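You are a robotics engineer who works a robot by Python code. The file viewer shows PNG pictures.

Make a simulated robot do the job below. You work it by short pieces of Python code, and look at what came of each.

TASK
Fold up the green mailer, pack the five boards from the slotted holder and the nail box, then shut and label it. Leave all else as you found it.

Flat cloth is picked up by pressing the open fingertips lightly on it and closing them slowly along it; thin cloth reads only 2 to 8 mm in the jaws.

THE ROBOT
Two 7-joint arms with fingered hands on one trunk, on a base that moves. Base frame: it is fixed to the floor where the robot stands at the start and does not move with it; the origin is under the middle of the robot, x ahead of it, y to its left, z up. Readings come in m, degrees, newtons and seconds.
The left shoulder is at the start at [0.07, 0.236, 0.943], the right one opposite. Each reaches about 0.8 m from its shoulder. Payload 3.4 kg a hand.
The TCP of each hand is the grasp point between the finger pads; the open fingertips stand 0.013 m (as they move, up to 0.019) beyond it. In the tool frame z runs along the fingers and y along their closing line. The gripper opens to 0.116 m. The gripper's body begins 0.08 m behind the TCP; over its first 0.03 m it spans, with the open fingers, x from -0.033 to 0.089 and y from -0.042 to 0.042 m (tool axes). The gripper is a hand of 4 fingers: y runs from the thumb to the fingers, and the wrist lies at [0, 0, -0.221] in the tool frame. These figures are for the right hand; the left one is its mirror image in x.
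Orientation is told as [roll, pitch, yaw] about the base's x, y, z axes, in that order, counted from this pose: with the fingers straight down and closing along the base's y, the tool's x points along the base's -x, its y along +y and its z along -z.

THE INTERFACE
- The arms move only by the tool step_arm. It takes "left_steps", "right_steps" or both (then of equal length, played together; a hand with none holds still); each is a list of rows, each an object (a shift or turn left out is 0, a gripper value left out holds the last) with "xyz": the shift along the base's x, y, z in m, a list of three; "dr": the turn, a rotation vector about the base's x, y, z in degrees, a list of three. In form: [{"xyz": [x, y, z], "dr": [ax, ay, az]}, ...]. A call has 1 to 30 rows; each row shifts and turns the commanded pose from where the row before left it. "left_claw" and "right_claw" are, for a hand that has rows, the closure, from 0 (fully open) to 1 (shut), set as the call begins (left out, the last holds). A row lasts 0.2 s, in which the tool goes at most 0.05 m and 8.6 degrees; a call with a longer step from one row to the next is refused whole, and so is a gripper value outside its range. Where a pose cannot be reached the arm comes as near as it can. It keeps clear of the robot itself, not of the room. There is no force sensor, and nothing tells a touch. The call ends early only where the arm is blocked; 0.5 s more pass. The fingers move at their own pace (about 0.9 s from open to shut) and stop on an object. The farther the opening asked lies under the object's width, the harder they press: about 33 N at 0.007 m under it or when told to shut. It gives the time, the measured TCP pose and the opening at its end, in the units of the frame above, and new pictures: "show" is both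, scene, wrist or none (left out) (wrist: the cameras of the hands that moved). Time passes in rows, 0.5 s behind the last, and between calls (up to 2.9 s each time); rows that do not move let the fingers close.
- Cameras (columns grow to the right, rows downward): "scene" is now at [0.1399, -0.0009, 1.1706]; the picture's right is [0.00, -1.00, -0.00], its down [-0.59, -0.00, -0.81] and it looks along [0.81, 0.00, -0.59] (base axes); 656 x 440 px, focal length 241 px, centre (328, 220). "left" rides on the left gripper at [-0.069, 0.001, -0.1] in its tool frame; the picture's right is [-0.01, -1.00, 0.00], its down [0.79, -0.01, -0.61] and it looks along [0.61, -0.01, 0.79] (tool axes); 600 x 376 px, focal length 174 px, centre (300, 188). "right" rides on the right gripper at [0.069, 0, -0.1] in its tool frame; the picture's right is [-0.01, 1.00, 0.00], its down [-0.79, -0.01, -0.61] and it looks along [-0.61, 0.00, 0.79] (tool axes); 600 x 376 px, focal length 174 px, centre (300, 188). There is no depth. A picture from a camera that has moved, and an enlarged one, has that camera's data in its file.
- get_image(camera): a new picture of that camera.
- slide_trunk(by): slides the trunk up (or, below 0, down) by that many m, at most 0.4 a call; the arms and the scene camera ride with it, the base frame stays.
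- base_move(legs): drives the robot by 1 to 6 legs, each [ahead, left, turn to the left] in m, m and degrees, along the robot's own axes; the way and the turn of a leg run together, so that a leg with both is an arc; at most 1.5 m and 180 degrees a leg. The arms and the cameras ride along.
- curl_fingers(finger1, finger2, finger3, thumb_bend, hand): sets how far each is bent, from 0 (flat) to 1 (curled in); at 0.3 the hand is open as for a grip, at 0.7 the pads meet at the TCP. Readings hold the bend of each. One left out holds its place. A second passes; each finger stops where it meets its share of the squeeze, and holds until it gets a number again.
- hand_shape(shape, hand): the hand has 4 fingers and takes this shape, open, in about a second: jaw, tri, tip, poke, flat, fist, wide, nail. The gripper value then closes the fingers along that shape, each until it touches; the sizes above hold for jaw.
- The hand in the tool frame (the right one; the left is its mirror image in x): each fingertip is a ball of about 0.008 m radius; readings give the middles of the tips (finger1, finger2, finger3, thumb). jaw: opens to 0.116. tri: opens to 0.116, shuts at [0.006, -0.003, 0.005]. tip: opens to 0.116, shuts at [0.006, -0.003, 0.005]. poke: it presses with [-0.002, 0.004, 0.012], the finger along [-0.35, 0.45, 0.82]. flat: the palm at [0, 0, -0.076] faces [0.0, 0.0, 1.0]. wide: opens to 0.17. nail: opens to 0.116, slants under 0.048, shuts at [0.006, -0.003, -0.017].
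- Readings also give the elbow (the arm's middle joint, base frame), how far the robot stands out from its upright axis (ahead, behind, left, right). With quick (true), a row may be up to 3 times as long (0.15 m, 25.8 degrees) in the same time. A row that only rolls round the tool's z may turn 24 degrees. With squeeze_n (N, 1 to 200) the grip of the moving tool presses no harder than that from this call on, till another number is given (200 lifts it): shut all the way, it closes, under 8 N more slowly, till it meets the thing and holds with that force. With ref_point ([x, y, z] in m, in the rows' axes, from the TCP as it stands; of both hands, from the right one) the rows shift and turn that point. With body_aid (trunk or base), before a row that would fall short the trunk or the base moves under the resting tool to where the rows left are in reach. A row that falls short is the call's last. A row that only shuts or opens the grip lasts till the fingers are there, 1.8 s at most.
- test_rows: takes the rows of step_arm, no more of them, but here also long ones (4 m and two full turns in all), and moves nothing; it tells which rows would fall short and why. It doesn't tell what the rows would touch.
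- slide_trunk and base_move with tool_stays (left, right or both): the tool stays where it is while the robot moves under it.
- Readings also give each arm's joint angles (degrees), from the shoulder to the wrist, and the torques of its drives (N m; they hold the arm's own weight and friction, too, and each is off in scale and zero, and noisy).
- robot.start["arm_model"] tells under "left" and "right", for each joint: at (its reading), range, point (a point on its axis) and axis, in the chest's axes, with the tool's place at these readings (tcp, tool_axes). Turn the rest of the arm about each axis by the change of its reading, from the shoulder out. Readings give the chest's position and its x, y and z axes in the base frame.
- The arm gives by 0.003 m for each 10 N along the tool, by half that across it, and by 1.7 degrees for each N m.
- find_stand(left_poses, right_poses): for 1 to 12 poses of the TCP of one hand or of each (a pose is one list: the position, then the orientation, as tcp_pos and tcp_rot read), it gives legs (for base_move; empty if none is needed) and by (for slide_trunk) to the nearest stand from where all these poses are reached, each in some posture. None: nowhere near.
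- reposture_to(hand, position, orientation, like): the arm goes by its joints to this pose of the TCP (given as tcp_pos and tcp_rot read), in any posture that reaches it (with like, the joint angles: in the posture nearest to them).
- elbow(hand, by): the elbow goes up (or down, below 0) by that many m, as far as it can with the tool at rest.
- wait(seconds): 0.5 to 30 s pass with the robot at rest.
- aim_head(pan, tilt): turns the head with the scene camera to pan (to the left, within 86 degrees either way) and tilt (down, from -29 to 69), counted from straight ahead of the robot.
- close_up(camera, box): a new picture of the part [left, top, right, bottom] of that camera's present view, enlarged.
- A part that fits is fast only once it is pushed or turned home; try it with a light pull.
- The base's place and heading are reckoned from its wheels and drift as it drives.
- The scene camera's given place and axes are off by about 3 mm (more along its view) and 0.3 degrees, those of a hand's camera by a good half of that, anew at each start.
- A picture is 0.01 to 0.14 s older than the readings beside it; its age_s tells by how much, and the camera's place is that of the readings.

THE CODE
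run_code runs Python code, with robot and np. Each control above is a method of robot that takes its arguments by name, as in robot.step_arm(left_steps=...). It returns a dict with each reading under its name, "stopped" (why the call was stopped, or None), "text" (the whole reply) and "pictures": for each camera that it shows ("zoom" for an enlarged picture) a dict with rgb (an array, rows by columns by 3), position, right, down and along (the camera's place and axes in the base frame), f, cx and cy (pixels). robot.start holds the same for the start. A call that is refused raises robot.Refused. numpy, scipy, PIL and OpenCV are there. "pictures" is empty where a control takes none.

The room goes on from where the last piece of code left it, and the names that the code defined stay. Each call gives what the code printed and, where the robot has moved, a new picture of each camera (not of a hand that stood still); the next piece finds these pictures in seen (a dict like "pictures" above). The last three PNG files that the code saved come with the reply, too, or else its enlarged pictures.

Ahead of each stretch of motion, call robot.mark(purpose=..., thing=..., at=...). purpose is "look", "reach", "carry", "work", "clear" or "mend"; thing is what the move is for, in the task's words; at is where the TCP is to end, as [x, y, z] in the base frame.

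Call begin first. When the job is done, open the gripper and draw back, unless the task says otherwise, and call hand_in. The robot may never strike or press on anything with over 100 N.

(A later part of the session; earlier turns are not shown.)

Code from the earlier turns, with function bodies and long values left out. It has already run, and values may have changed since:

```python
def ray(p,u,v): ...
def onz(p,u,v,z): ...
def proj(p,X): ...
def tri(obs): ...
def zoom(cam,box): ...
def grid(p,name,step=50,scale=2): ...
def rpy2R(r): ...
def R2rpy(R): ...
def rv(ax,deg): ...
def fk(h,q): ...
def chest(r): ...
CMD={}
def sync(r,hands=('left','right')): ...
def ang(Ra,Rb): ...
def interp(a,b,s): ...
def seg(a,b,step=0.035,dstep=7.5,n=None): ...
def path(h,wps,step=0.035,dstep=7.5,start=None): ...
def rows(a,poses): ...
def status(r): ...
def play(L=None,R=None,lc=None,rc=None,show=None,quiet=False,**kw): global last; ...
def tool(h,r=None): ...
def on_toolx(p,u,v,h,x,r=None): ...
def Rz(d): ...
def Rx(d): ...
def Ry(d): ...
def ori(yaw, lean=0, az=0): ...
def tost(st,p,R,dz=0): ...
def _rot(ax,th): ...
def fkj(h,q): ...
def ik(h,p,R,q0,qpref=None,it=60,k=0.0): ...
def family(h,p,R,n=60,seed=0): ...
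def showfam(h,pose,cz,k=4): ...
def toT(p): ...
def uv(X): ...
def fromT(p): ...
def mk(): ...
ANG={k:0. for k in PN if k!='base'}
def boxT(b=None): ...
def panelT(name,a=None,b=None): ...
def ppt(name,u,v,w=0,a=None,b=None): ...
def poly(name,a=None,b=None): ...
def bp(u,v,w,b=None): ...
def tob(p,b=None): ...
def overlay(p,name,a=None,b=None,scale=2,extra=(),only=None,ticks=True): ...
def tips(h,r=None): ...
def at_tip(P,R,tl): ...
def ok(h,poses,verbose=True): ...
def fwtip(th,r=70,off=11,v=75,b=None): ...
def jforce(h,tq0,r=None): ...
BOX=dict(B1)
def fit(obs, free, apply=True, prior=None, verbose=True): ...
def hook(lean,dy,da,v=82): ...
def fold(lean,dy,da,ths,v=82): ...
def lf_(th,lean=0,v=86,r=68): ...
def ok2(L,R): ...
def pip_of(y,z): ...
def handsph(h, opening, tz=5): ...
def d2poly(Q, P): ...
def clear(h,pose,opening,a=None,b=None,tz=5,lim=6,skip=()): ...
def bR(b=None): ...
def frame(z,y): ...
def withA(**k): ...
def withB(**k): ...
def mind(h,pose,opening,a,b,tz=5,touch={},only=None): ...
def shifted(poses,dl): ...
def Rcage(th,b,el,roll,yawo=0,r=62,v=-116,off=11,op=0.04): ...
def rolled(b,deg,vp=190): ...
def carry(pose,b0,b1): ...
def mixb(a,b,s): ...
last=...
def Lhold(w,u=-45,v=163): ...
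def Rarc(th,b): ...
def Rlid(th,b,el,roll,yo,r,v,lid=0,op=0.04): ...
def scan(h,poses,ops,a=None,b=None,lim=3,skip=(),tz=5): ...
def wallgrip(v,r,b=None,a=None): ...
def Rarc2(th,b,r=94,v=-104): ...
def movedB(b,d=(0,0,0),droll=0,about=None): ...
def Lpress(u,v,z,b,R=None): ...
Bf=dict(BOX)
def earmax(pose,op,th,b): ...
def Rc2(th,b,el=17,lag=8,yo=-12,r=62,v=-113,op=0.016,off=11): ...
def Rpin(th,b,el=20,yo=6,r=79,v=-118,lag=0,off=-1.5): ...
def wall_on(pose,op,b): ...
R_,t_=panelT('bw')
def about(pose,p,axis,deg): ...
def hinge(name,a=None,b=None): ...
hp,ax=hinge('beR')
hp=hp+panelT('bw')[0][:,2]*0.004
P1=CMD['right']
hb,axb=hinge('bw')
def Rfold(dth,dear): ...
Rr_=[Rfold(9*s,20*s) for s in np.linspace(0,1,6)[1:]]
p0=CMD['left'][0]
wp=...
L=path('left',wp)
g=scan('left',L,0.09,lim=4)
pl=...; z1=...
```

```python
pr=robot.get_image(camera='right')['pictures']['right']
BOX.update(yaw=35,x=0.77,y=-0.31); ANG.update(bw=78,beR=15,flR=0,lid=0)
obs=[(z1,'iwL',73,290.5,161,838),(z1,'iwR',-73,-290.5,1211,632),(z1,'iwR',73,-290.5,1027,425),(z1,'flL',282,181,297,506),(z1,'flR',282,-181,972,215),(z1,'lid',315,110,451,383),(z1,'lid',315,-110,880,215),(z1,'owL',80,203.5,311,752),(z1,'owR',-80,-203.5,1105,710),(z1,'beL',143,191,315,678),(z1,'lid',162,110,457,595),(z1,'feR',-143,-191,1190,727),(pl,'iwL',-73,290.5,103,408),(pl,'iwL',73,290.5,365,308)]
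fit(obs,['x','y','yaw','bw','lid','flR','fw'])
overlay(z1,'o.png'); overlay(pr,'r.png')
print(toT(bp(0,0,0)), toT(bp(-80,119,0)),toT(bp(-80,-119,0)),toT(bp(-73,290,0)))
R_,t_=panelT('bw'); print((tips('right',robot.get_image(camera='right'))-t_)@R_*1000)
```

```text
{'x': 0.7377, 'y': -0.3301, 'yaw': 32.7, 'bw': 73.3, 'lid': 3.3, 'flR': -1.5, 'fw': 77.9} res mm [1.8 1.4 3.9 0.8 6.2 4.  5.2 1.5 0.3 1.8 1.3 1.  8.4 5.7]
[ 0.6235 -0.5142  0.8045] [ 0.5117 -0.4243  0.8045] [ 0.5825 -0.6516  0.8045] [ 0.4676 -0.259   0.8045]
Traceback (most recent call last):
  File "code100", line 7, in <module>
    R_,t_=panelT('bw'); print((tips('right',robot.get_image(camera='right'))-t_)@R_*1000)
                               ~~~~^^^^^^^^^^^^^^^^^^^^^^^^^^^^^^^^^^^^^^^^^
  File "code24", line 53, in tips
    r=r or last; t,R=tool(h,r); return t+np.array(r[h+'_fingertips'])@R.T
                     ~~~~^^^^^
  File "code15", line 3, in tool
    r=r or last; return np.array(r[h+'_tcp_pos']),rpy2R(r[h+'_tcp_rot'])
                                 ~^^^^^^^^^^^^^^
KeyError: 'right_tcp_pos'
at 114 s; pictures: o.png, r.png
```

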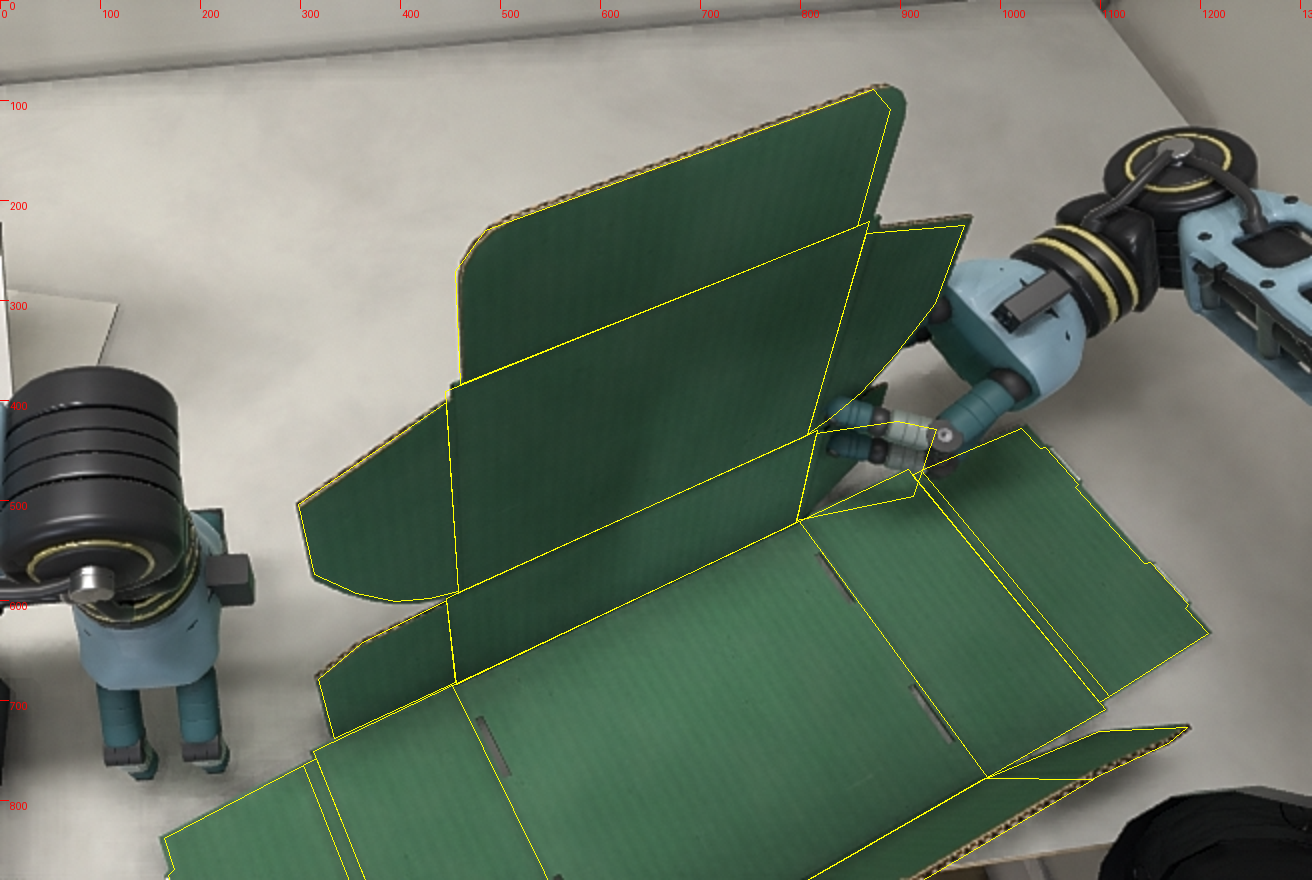

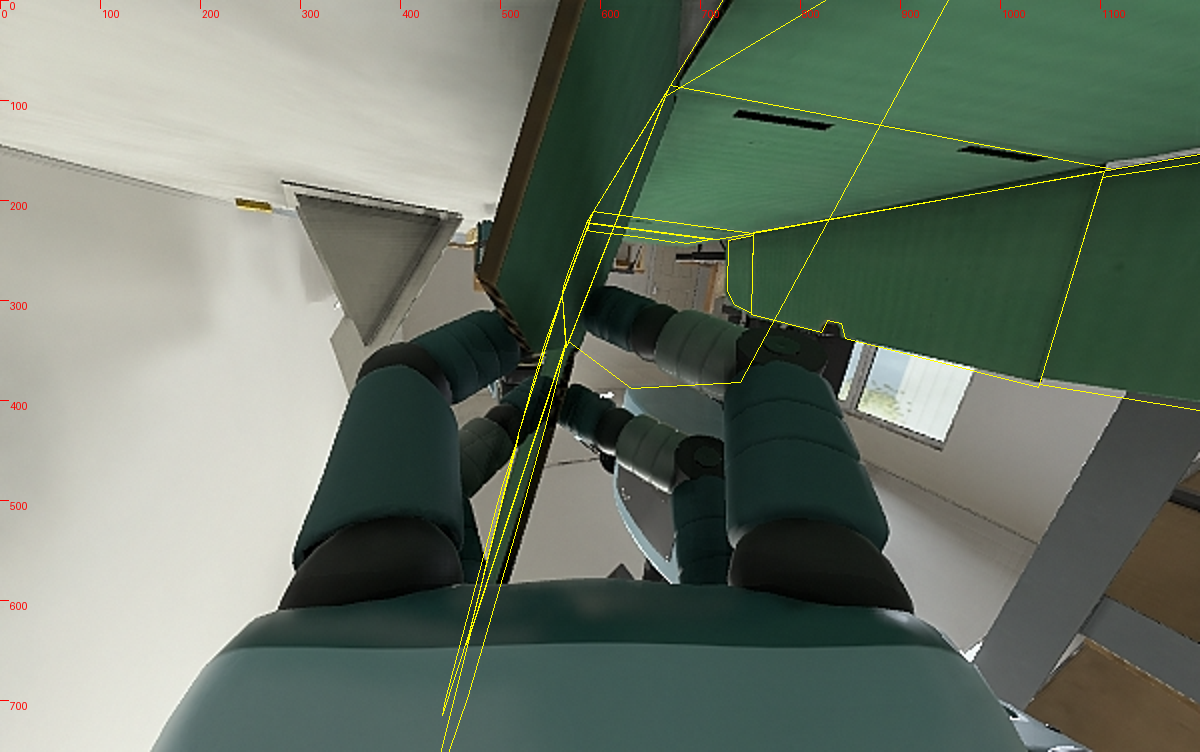

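```python
ANG.update(beR=-20,fw=82)
Bs=dict(BOX)
Pc=CMD['right']
B4=dict(Bs); c4=fromT(np.array([0.712,-0.480,0.8045])); B4.update(x=c4[0],y=c4[1],yaw=18.5)
Rr_=[carry(Pc,Bs,mixb(Bs,B4,s)) for s in np.linspace(0,1,10)[1:]]
print(ok('right',Rr_), toT(Rr_[-1][0]))
for s in np.linspace(0,1,6):
    b=mixb(Bs,B4,s); print(round(s,1),clear('left',CMD['left'],0.09,None,b,lim=15))
print('left in B4',tob(CMD['left'][0],B4),'iwL corners T',toT(bp(73,294,0,B4)),toT(bp(-73,294,0,B4)))
hb,axb=hinge('bw',None,B4)
test=Rr_+[about(Rr_[-1],hb,axb,d) for d in np.linspace(0,70,8)[1:]]
print(ok('right',test))
c,C=chest(last); q=np.array(last['right_joint angles'])
for i,(p,R) in enumerate(test):
    q,e,pts=ik('right',C.T@(p-c),C.T@R,q)
    th=74+(0 if i<9 else (i-8)*10)
    if i>=8: print(np.round(q),np.round(toT(c+C@pts[3]),3),round(th),clear('right',(p,R),0.003,withA(bw=th),B4,lim=8,skip=('bw','lid','beR','flR')))
```

```text
True [ 0.8097 -0.5919  0.8855]
0.0 table:f1tip+14
0.2 iwL:f1tip+11,f2tip+10 table:f1tip+14
0.4 iwL:f1tip+11,f2tip+10 table:f1tip+14
0.6 iwL:f1tip+11,f2tip+10 table:f1tip+14
0.8 iwL:f1tip+10,f2tip+10,f3tip+10,thtip+11 table:f1tip+14
1.0 iwL:f1tip+10,f2tip+10,f3tip+10,thtip+10 table:f1tip+14
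left in B4 [ -8.5 255.1  23.5] iwL corners T [ 0.769  -0.1825  0.8045] [ 0.6232 -0.1904  0.8045]
True
[ 18.  56. -25.  64. -52.  96. -27.] [ 0.552 -0.746  1.062] 74 
[  8.  60. -20.  73. -48.  89. -37.] [ 0.524 -0.76   1.07 ] 84 
[ -2.  63. -14.  79. -45.  84. -48.] [ 0.499 -0.769  1.078] 94 
[-13.  64.  -8.  83. -42.  79. -60.] [ 0.478 -0.774  1.083] 104 
[-21.  62.  -2.  85. -40.  77. -72.] [ 0.458 -0.774  1.082] 114 
[-27.  59.   3.  86. -40.  76. -84.] [ 0.44  -0.768  1.073] 124 
[-29.  54.   5.  85. -41.  77. -95.] [ 0.426 -0.757  1.059] 134 owR:f1mid+6,f1prox+6
[ -28.   50.    6.   82.  -42.   80. -107.] [ 0.418 -0.744  1.043] 144 owR:f1mid-7,f1prox-7,f2mid+0,f2prox-1 table:f1prox-3
at 114 s; pictures: scene
```

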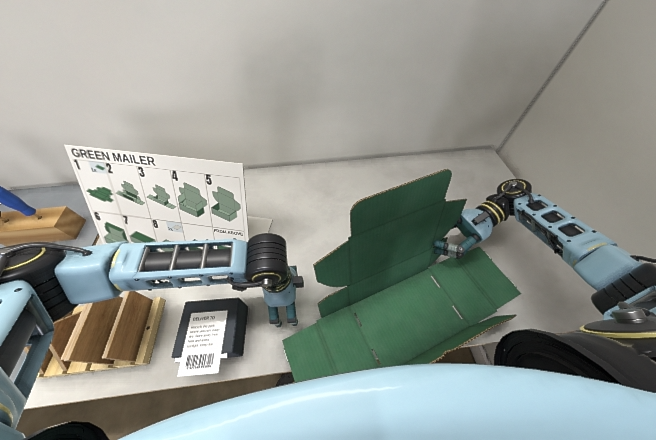

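```python
robot.mark(purpose='mend',thing='green mailer (swung out over the table edge)',at=[float(x) for x in Rr_[-1][0]])
play(R=Rr_,show='both')
BOX.update(B4)
z1=zoom('scene',[260,130,550,350]); overlay(z1,'o.png')
pl=robot.get_image(camera='left')['pictures']['left']; overlay(pl,'l.png')
pr=last['pictures']['right']; overlay(pr,'r.png')
```

```text
t 116.2 stopped None
left [ 0.7251 -0.0344  0.8265] [-0.1, 0.1, 102.2] err mm [ 0.2  0.1 -1.5] deg 0.2 open 0.0909 elb [0.6111, 0.2462, 1.1097] q [66.5, 32.2, -100.3, 120.1, -119.2, 81.0, 86.0]
right [ 0.9408 -0.3561  0.8852] [-16.7, -68.4, 130.8] err mm [ 3.  -0.5 -0.3] deg 0.8 open 0.0166 elb [0.7304, -0.5699, 1.0646] q [19.2, 55.3, -26.0, 63.5, -52.4, 96.0, -26.6]
chest [0.4513, -0.1868, 1.2107]
at 116 s; pictures: scene, right, o.png, l.png, r.png
```

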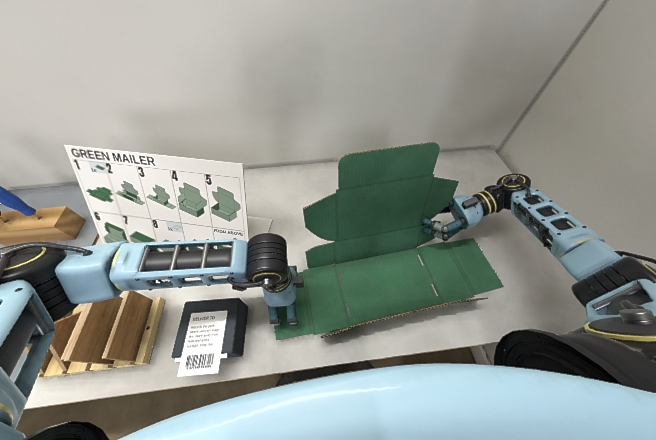

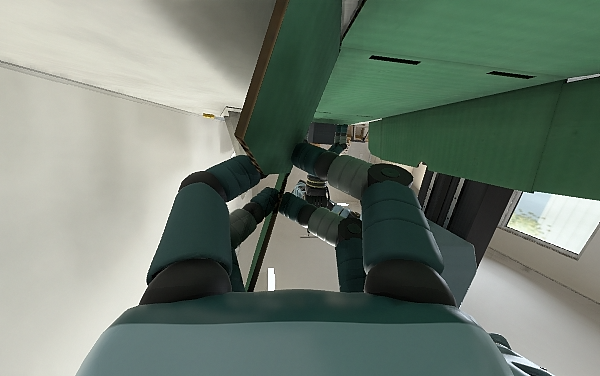

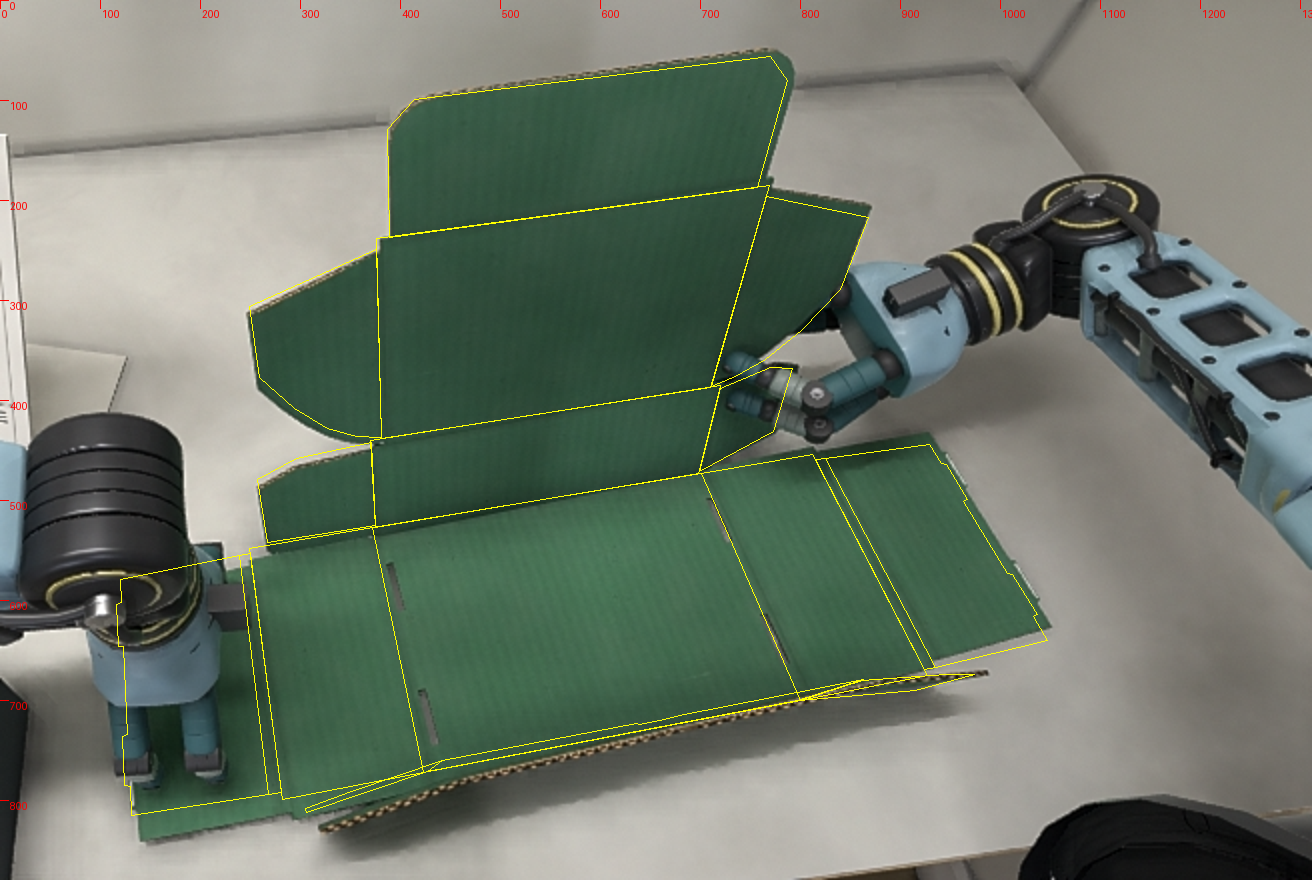

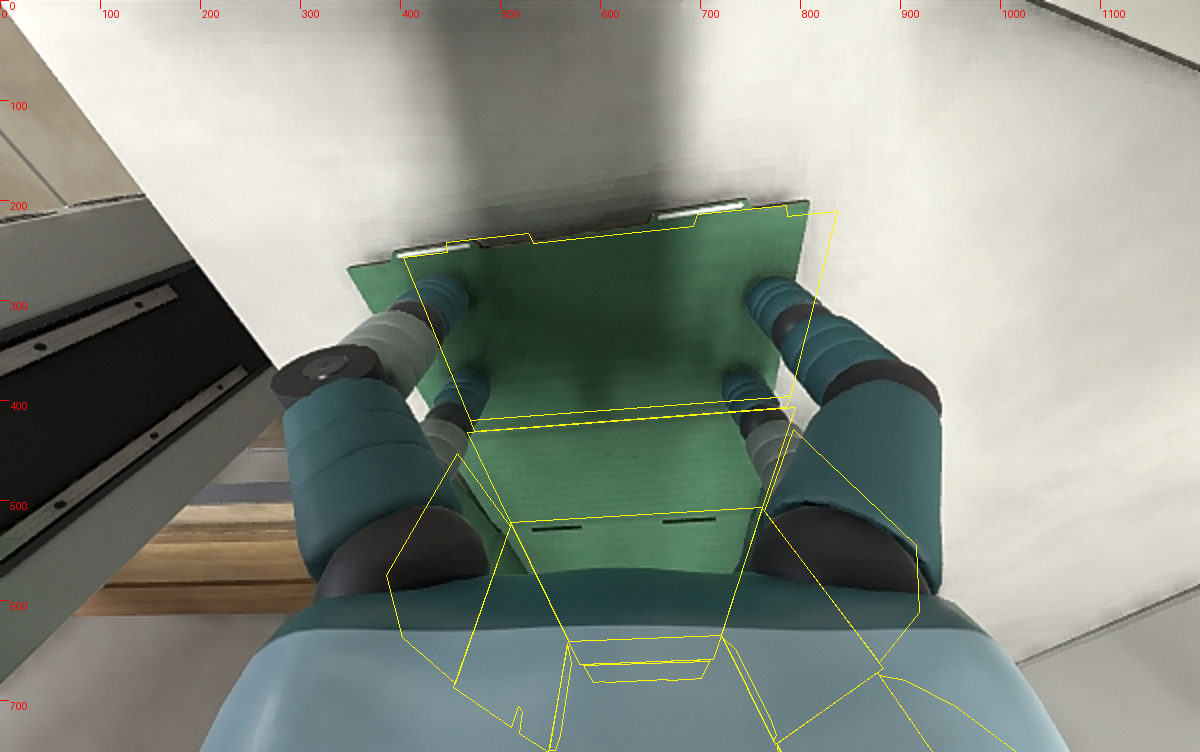

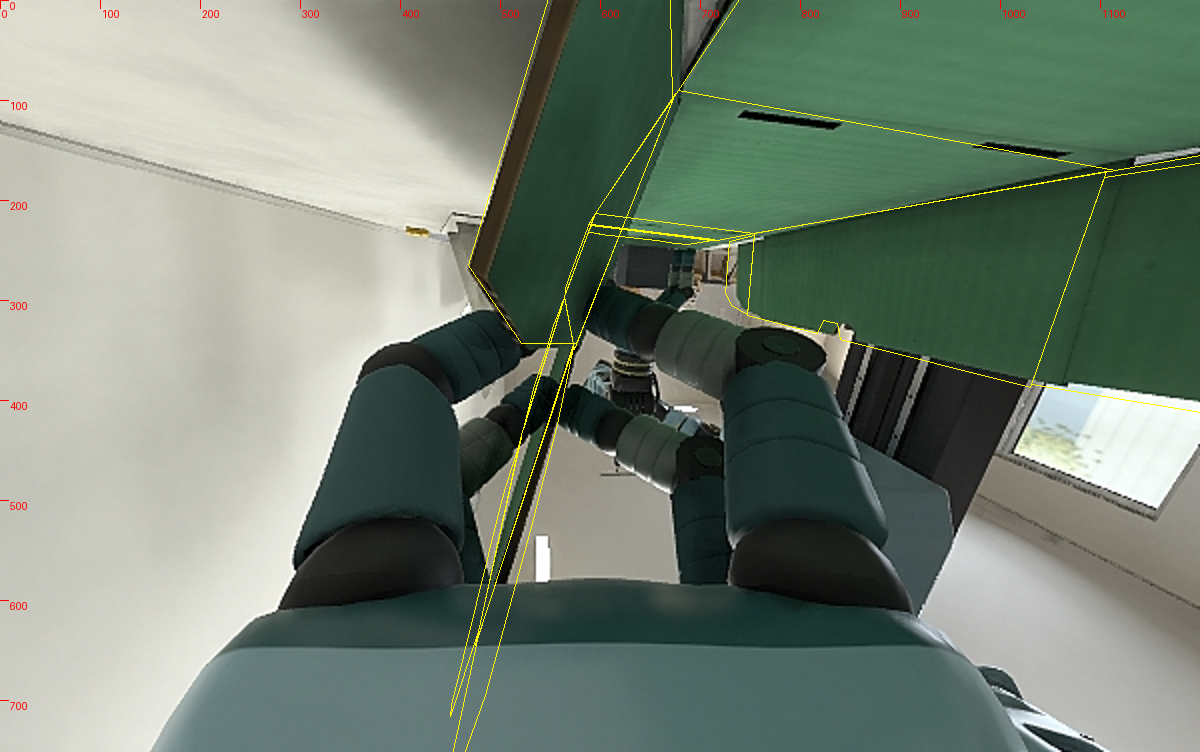

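```python
obs=[(z1,'iwL',-73,290.5,139,840),(z1,'iwR',-73,-290.5,1051,627),(z1,'iwR',73,-290.5,931,432),(z1,'flL',282,181,246,312),(z1,'flR',282,-181,871,206),(z1,'lid',315,110,376,240),(z1,'lid',315,-110,773,179),(z1,'owR',80,-203.5,813,447),(z1,'beL',143,191,257,487),(z1,'lid',162,110,380,443),(z1,'feR',-143,-191,988,673),(z1,'feL',-143,191,319,828),(pl,'iwL',-73,290.5,346,268),(pl,'iwL',73,290.5,809,200)]
fit(obs,['x','y','yaw','bw','lid','flR','fw','owL','feL','feR'])
overlay(z1,'o.png'); overlay(pl,'l.png')
print('left in box',tob(CMD['left'][0]))
R_,t_=panelT('bw'); print(np.round((tips('right')-t_)@R_*1000,1)); print(np.round(R_.T@CMD['right'][1],3))
```

```text
{'x': 0.8126, 'y': -0.2779, 'yaw': 20.5, 'bw': 69.7, 'lid': 6.6, 'flR': 2.0, 'fw': 72.3, 'owL': 1.3, 'feL': 0.1, 'feR': -0.8} res mm [2.7 1.1 4.4 1.6 6.  1.7 6.6 2.2 1.8 1.4 1.6 1.  8.3 6.4]
left in box [  3.1 258.7  23.5]
[[ 144.3 -127.7   10.9]
 [ 181.2 -115.3   17.2]
 [ 184.  -107.8    5.3]
 [ 148.5 -122.8   -2. ]]
[[-0.824 -0.454 -0.339]
 [-0.342 -0.079  0.936]
 [-0.452  0.887 -0.09 ]]
at 116 s; pictures: o.png, l.png
```

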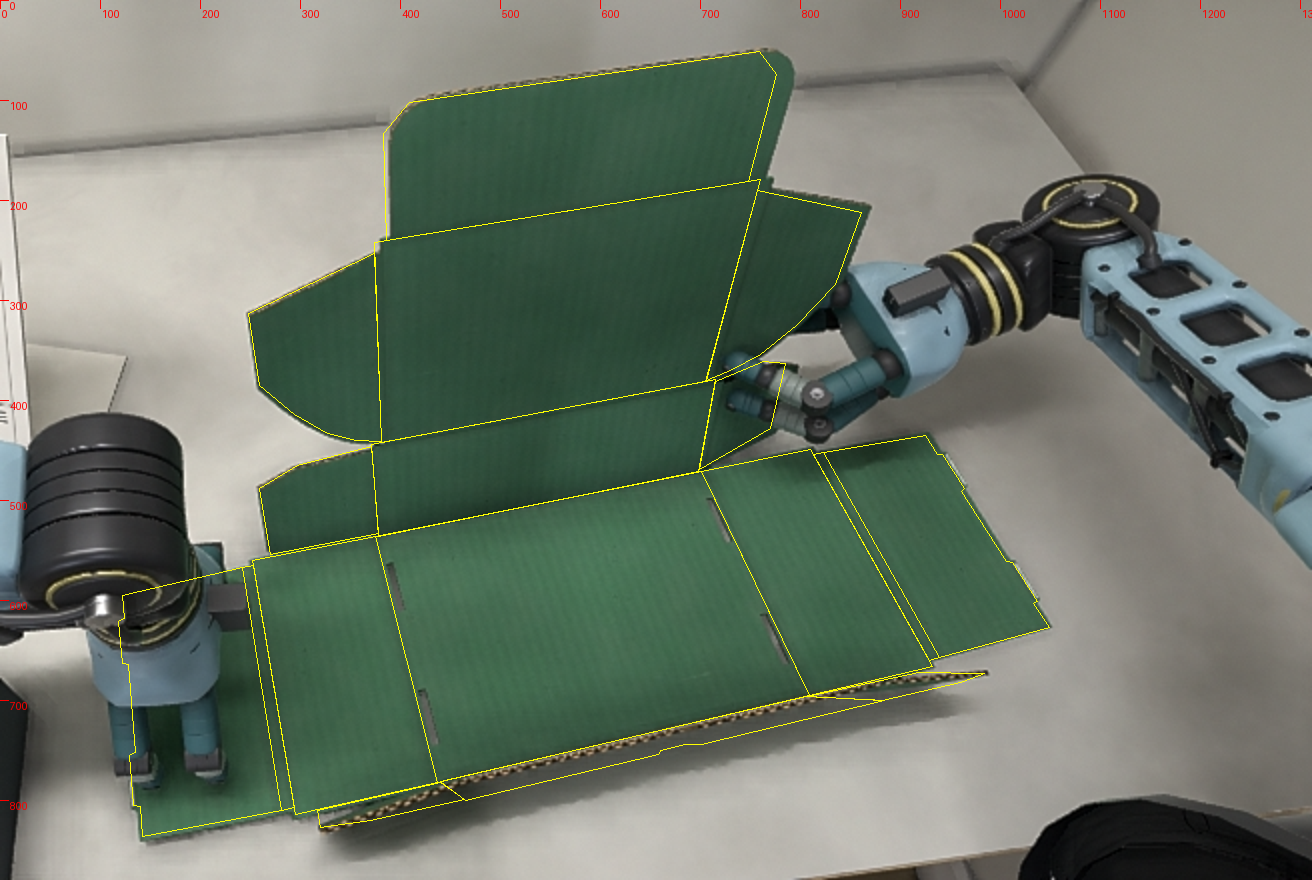

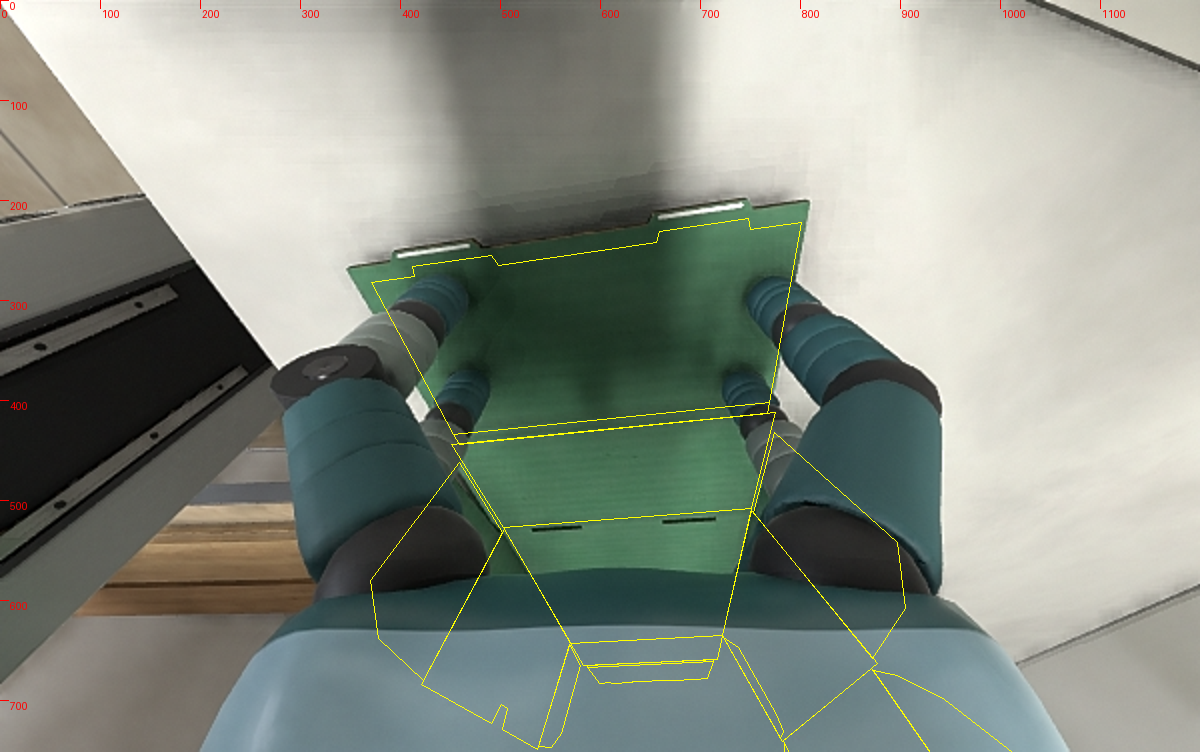

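```python
ANG.update(fw=84,feL=-7,feR=-5.5,owL=0,bw=73,lid=2)
Rv=ori(BOX['yaw']+90)
L=path('left',[Lpress(2,254,0.822,BOX)+(0.01,),Lpress(2,254,0.8045,BOX)+(0.007,)],dstep=9)
if ok('left',L):
    robot.mark(purpose='reach',thing='green mailer (left side panel, to hold it down)',at=[float(x) for x in L[-1][0]])
    tq0=last['left_joint torques']
    play(L=L,show='both'); print(jforce('left',tq0))
    z1=zoom('scene',[260,130,550,350]); overlay(z1,'o.png')
    pl=last['pictures']['left']; overlay(pl,'l.png')
    pr=robot.get_image(camera='right')['pictures']['right']; overlay(pr,'r.png')
```

```text
t 117.6 stopped None
left [ 0.7254 -0.0388  0.815 ] [0.0, 0.1, 110.3] err mm [-0.1  0.5 10.5] deg 0.2 open 0.089 elb [0.6143, 0.2386, 1.0965] q [64.0, 30.9, -99.8, 117.8, -121.0, 80.9, 93.3]
right [ 0.9401 -0.356   0.8838] [-17.6, -68.2, 131.9] err mm [ 2.3 -0.4 -1.7] deg 0.6 open 0.0166 elb [0.732, -0.5691, 1.0652] q [19.3, 55.1, -26.1, 63.2, -52.6, 96.0, -27.0]
chest [0.4486, -0.1877, 1.2111]
[  1.9874  -2.0765 -36.5478]
at 118 s; pictures: scene, left, o.png, l.png, r.png
```

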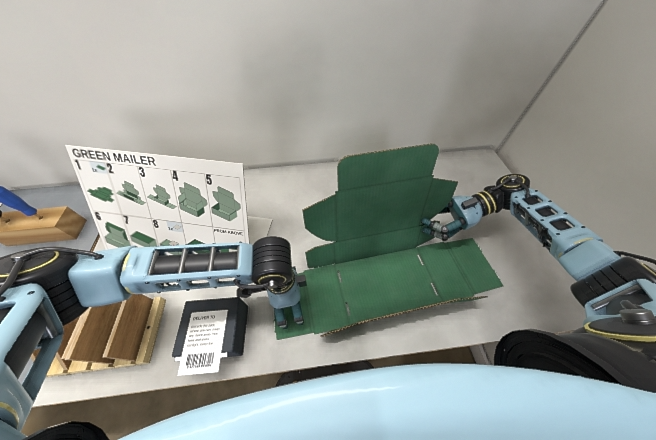

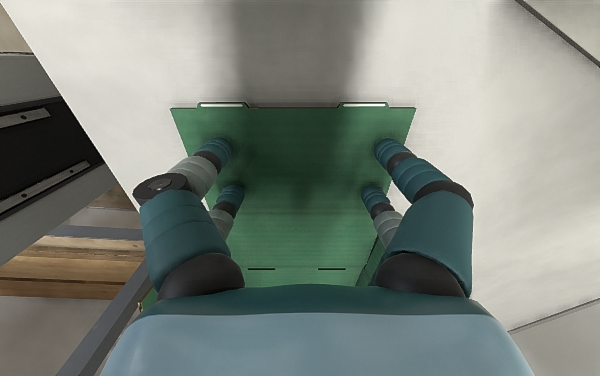

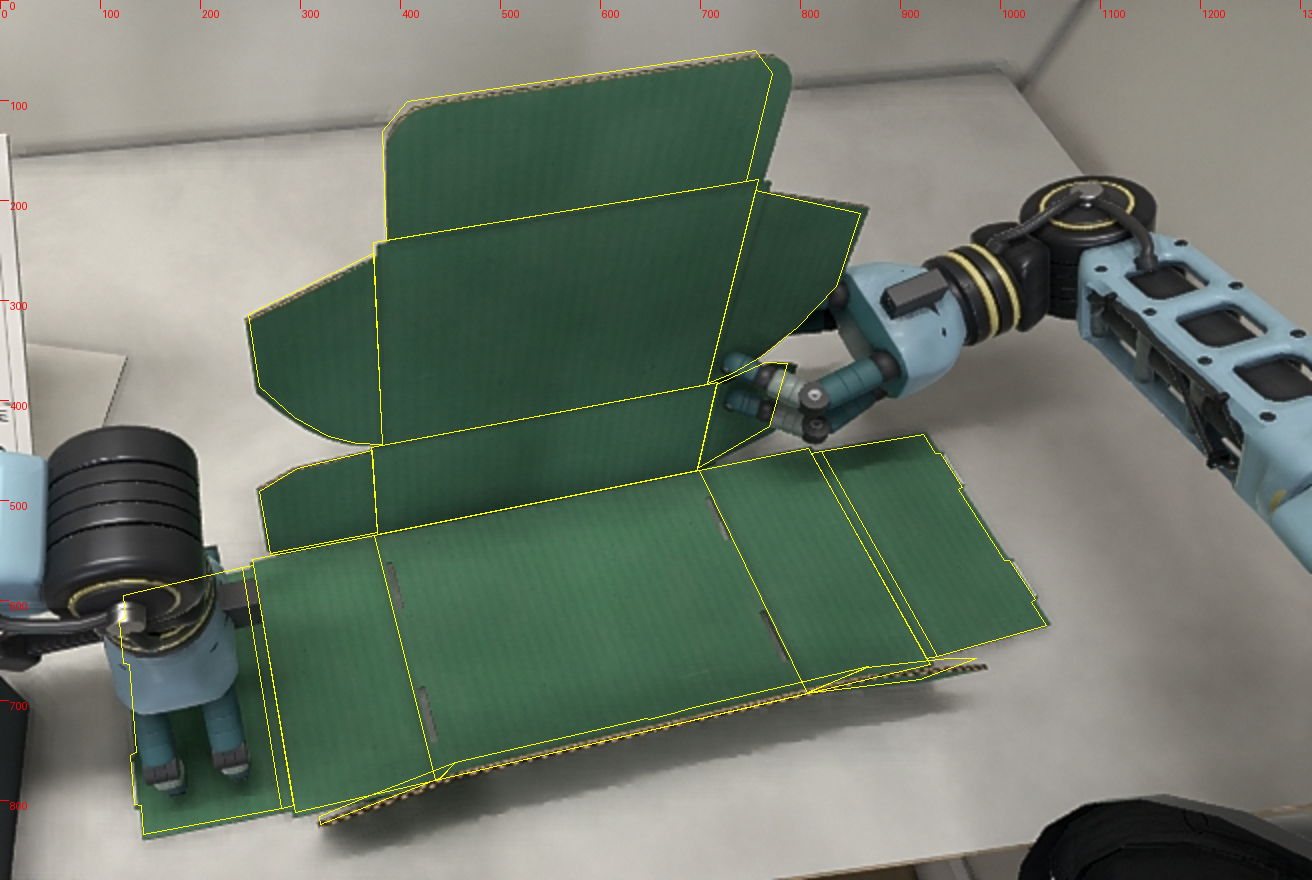

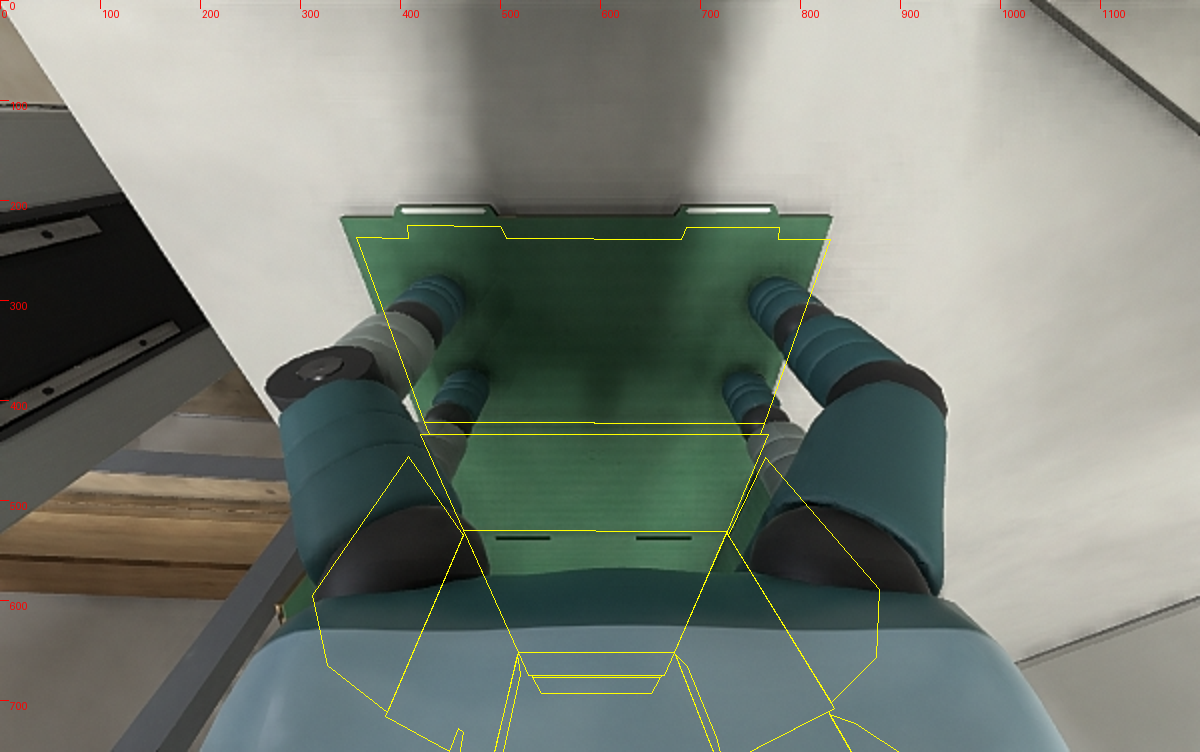

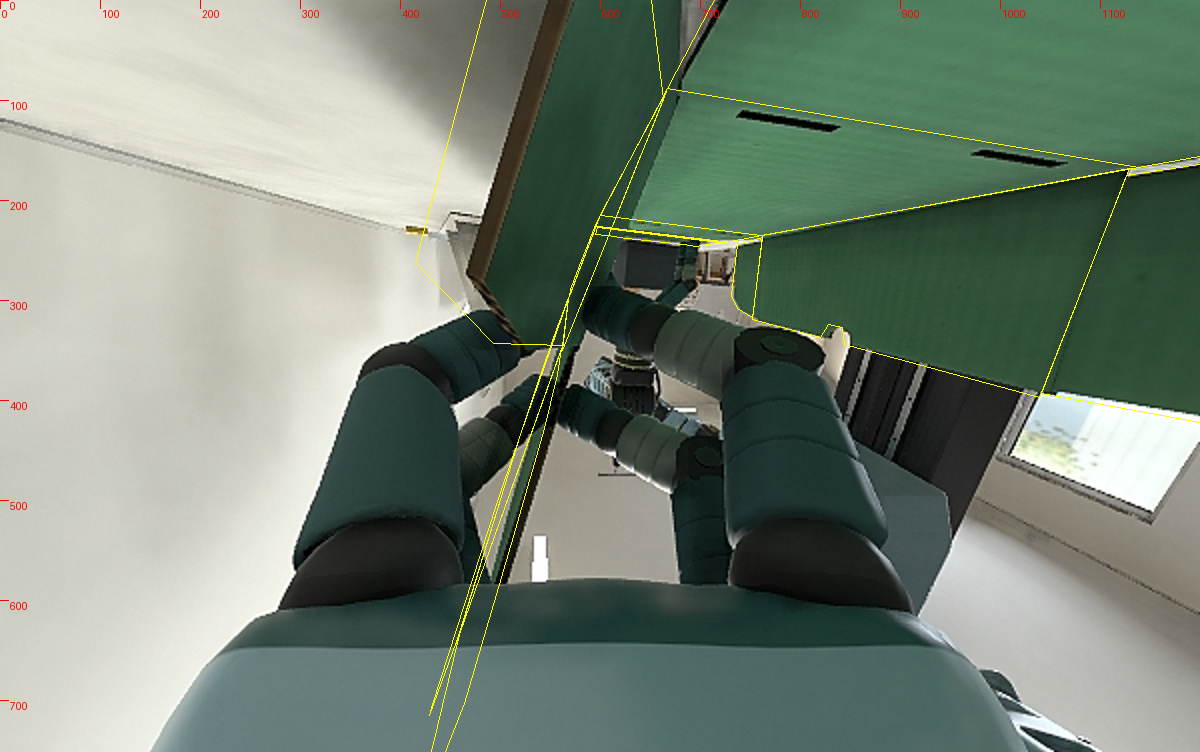

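```python
Bf=dict(BOX)
tl=np.array(last['right_fingertips']).mean(0); print(tl)
th0=75.
Rw,tw=panelT('bw',withA(bw=th0),Bf); Pc=CMD['right']
q0=Rw.T@(Pc[0]+Pc[1]@tl-tw); Rrel0=Rw.T@Pc[1]; print(q0*1000)
Rrel1=panelT('bw',withA(bw=90),Bf)[0].T@Rpin(90,Bf,el=20,yo=17,lag=-9)[1]
def Rover(th):
    s=np.clip((th-th0)/(130-th0),0,1)
    Rw,tw=panelT('bw',withA(bw=th),Bf)
    Rr=interp((q0,Rrel0),(q0,Rrel1),s)[1]
    return at_tip(tw+Rw@q0,Rw@Rr,tl)
test=[Rover(th) for th in np.arange(80,146,5)]
print(ok('right',test))
c,C=chest(last); q=np.array(last['right_joint angles'])
for th,(p,R) in zip(np.arange(80,146,5),test):
    q,e,pts=ik('right',C.T@(p-c),C.T@R,q)
    print(th,np.round(q),np.round(toT(c+C@pts[3]),3),clear('right',(p,R),0.0,withA(bw=th),Bf,lim=10,tz=0,skip=('bw','lid','beR','flR')),'|',clear('left',tool('left'),0.09,withA(bw=th,lid=0),Bf,lim=12,skip=('iwL','roL')))
```

```text
[ 0.0001 -0.0097 -0.0008]
[ 164.5253 -116.6775    2.3935]
True
80 [ 16.  56. -25.  66. -51.  95. -31.] [ 0.545 -0.748  1.064]  | table:f1tip+1
85 [ 14.  57. -23.  68. -51.  94. -34.] [ 0.537 -0.752  1.066]  | table:f1tip+1
90 [ 11.  59. -22.  70. -50.  94. -38.] [ 0.53  -0.756  1.068]  | table:f1tip+1
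95 [  9.  60. -21.  72. -50.  93. -41.] [ 0.523 -0.759  1.07 ]  | table:f1tip+1
100 [  6.  61. -19.  74. -49.  92. -45.] [ 0.516 -0.763  1.073]  | table:f1tip+1
105 [  3.  62. -18.  76. -49.  90. -49.] [ 0.51  -0.766  1.076]  | table:f1tip+1
110 [  0.  63. -17.  77. -49.  89. -53.] [ 0.503 -0.769  1.079]  | table:f1tip+1
115 [ -3.  64. -15.  79. -49.  88. -57.] [ 0.497 -0.771  1.082]  | table:f1tip+1
120 [ -6.  64. -13.  81. -49.  86. -61.] [ 0.491 -0.774  1.085]  | table:f1tip+1
125 [ -9.  65. -12.  82. -49.  85. -65.] [ 0.485 -0.776  1.088]  | table:f1tip+1
130 [-12.  66. -10.  84. -49.  83. -69.] [ 0.479 -0.778  1.09 ]  | table:f1tip+1
135 [-17.  65.  -7.  85. -48.  80. -75.] [ 0.469 -0.779  1.091]  | table:f1tip+1
140 [-21.  65.  -4.  86. -47.  78. -81.] [ 0.46  -0.778  1.09 ] owR:f1mid+10,f1prox+9 | table:f1tip+1
145 [-24.  63.  -2.  86. -47.  77. -87.] [ 0.451 -0.776  1.086] owR:f1mid+2,f1prox+2 table:f1prox+6 | table:f1tip+1
at 118 s; pictures: scene
```

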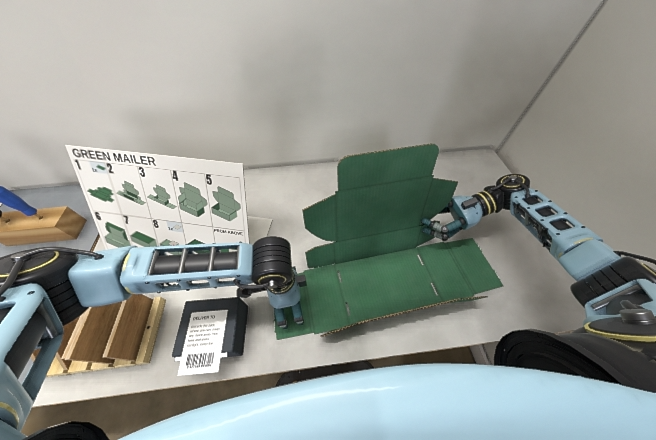

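```python
for yo in (8,11,14):
    Rrel1=panelT('bw',withA(bw=90),Bf)[0].T@Rpin(90,Bf,el=20,yo=yo,lag=-9)[1]
    print(yo,[clear('right',Rover(th),0.0,withA(bw=th),Bf,lim=10,tz=0,skip=('bw','lid','beR','flR')) for th in (138,142)])
Rrel1=panelT('bw',withA(bw=90),Bf)[0].T@Rpin(90,Bf,el=20,yo=12,lag=-9)[1]
Rr_=[Rover(th) for th in np.linspace(th0,122,11)[1:]]
if ok('right',Rr_):
    robot.mark(purpose='work',thing='green mailer (back wall, folded past upright so it stays)',at=[float(x) for x in Rr_[-1][0]])
    play(R=Rr_,show='both'); print(toT(last['right_elbow']))
    a=withA(bw=122,lid=0,beR=-20,flR=-10)
    z1=zoom('scene',[260,130,550,350]); overlay(z1,'o.png',a)
    pr=last['pictures']['right']; overlay(pr,'r.png',a)
    print(np.round(np.array(last['right_fingertips'])*1000,1))
```

```text
8 ['owR:f1mid+6,f1prox+5 table:f1prox+9', 'owR:f1mid+0,f1prox-1 table:f1prox+3']
11 ['owR:f1mid+8,f1prox+7', 'owR:f1mid+2,f1prox+1 table:f1prox+5']
14 ['owR:f1prox+10', 'owR:f1mid+4,f1prox+4 table:f1prox+8']
t 120.2 stopped None
left [ 0.7245 -0.0389  0.8147] [0.0, 0.2, 110.2] err mm [-1.   0.4 10.2] deg 0.4 open 0.0904 elb [0.6143, 0.2386, 1.0965] q [64.0, 30.9, -99.8, 117.8, -121.0, 80.9, 93.3]
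right [ 0.8792 -0.3807  0.8712] [-59.0, -43.6, 174.7] err mm [ 1.1 -1.4  2.4] deg 0.5 open 0.0175 elb [0.6689, -0.6193, 1.0835] q [-11.4, 64.2, -9.4, 81.8, -45.3, 83.6, -64.7]
chest [0.4475, -0.1863, 1.2112]
[ 0.4804 -0.7747  1.0835]
[[ 19.1   3.   -1.2]
 [-19.2 -10.6  -5.1]
 [-18.6 -21.1   2.4]
 [ 19.2 -10.7   1.2]]
at 120 s; pictures: scene, right, o.png, r.png
```

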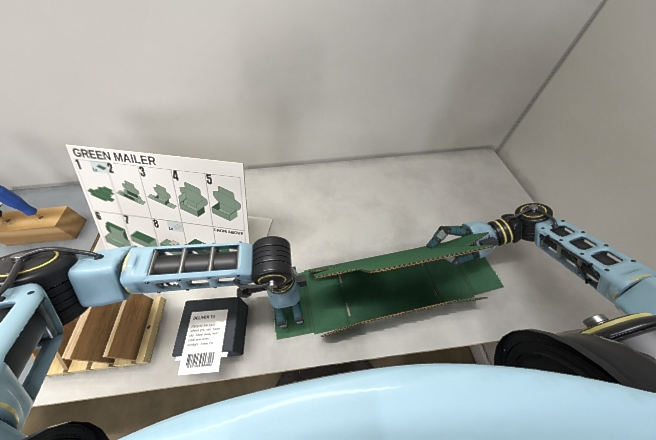

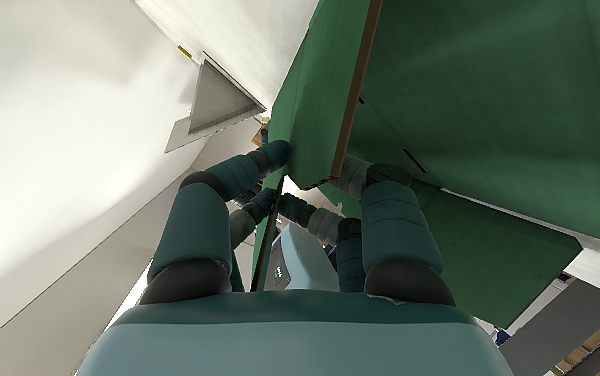

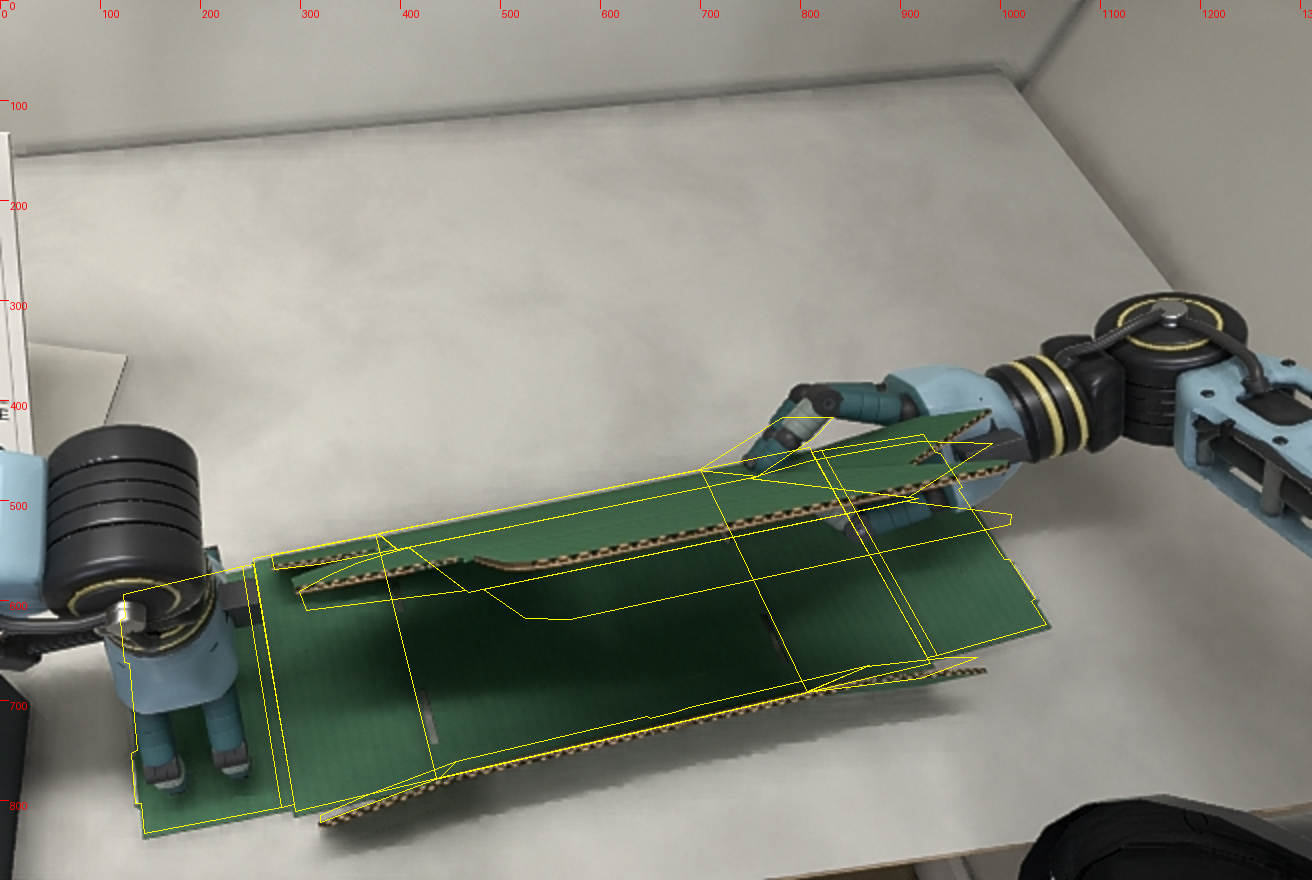

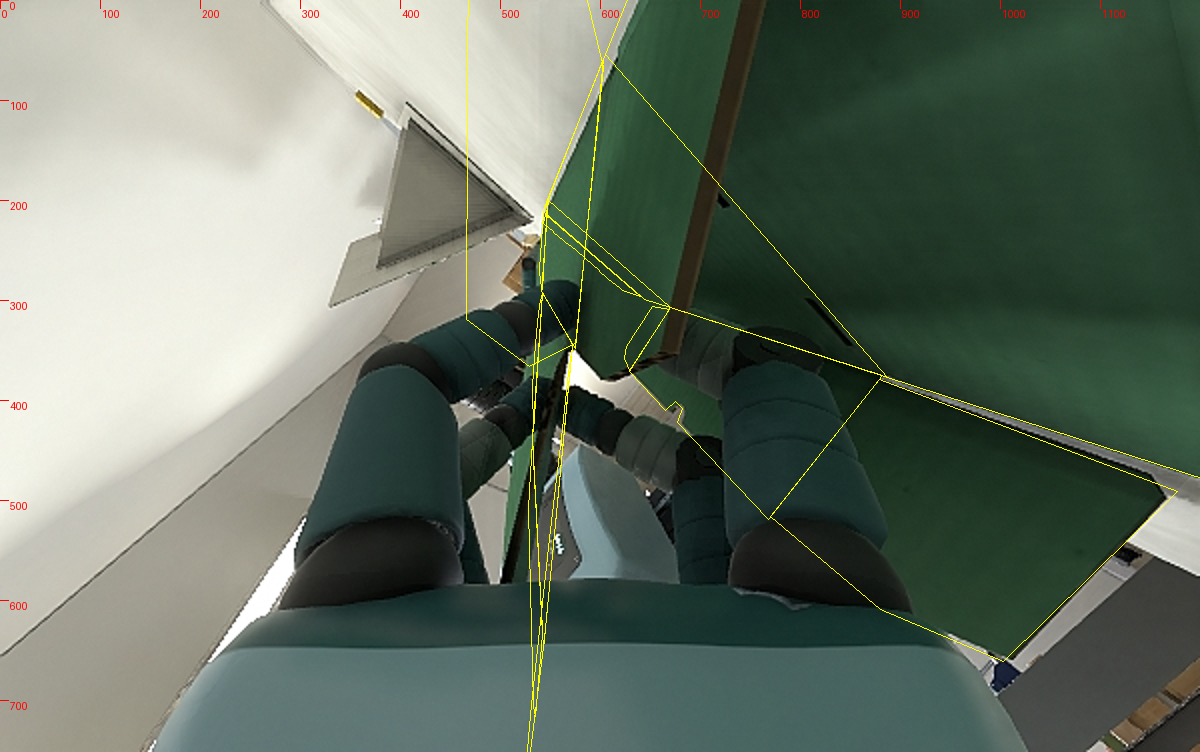

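```python
Rrel1=panelT('bw',withA(bw=90),Bf)[0].T@Rpin(90,Bf,el=20,yo=15,lag=-8)[1]
Rr_=[Rover(th) for th in np.linspace(122,143,7)[1:]]
if ok('right',Rr_):
    tqr=last['right_joint torques']
    play(R=Rr_,show='both'); print(toT(last['right_elbow']), jforce('right',tqr))
    a=withA(bw=141,lid=0,beR=0,flR=-15)
    z1=zoom('scene',[260,180,550,400]); overlay(z1,'o.png',a)
    pr=last['pictures']['right']; overlay(pr,'r.png',a)
    pl=robot.get_image(camera='left')['pictures']['left']; overlay(pl,'l.png',a)
    print(np.round(np.array(last['right_fingertips'])*1000,1))
```

```text
t 122.0 stopped None
left [ 0.7246 -0.0388  0.8147] [0.1, 0.4, 110.2] err mm [-0.9  0.5 10.2] deg 0.5 open 0.09 elb [0.6143, 0.2386, 1.0965] q [63.9, 30.9, -99.6, 117.6, -120.7, 80.6, 92.9]
right [ 0.8597 -0.3871  0.8511] [-64.0, -26.7, 179.9] err mm [ 0.1 -0.2  5.5] deg 1.0 open 0.0178 elb [0.6403, -0.6284, 1.0852] q [-24.1, 62.6, -0.7, 85.8, -45.8, 78.1, -84.7]
chest [0.4461, -0.1871, 1.2131]
[ 0.4504 -0.7759  1.0852] [ -1.2828   1.8335 -11.8619]
[[ 19.1   1.6  -0.7]
 [-19.3 -10.   -5.8]
 [-18.6 -21.1   2.4]
 [ 19.  -12.2   1.9]]
at 122 s; pictures: scene, right, o.png, r.png, l.png
```

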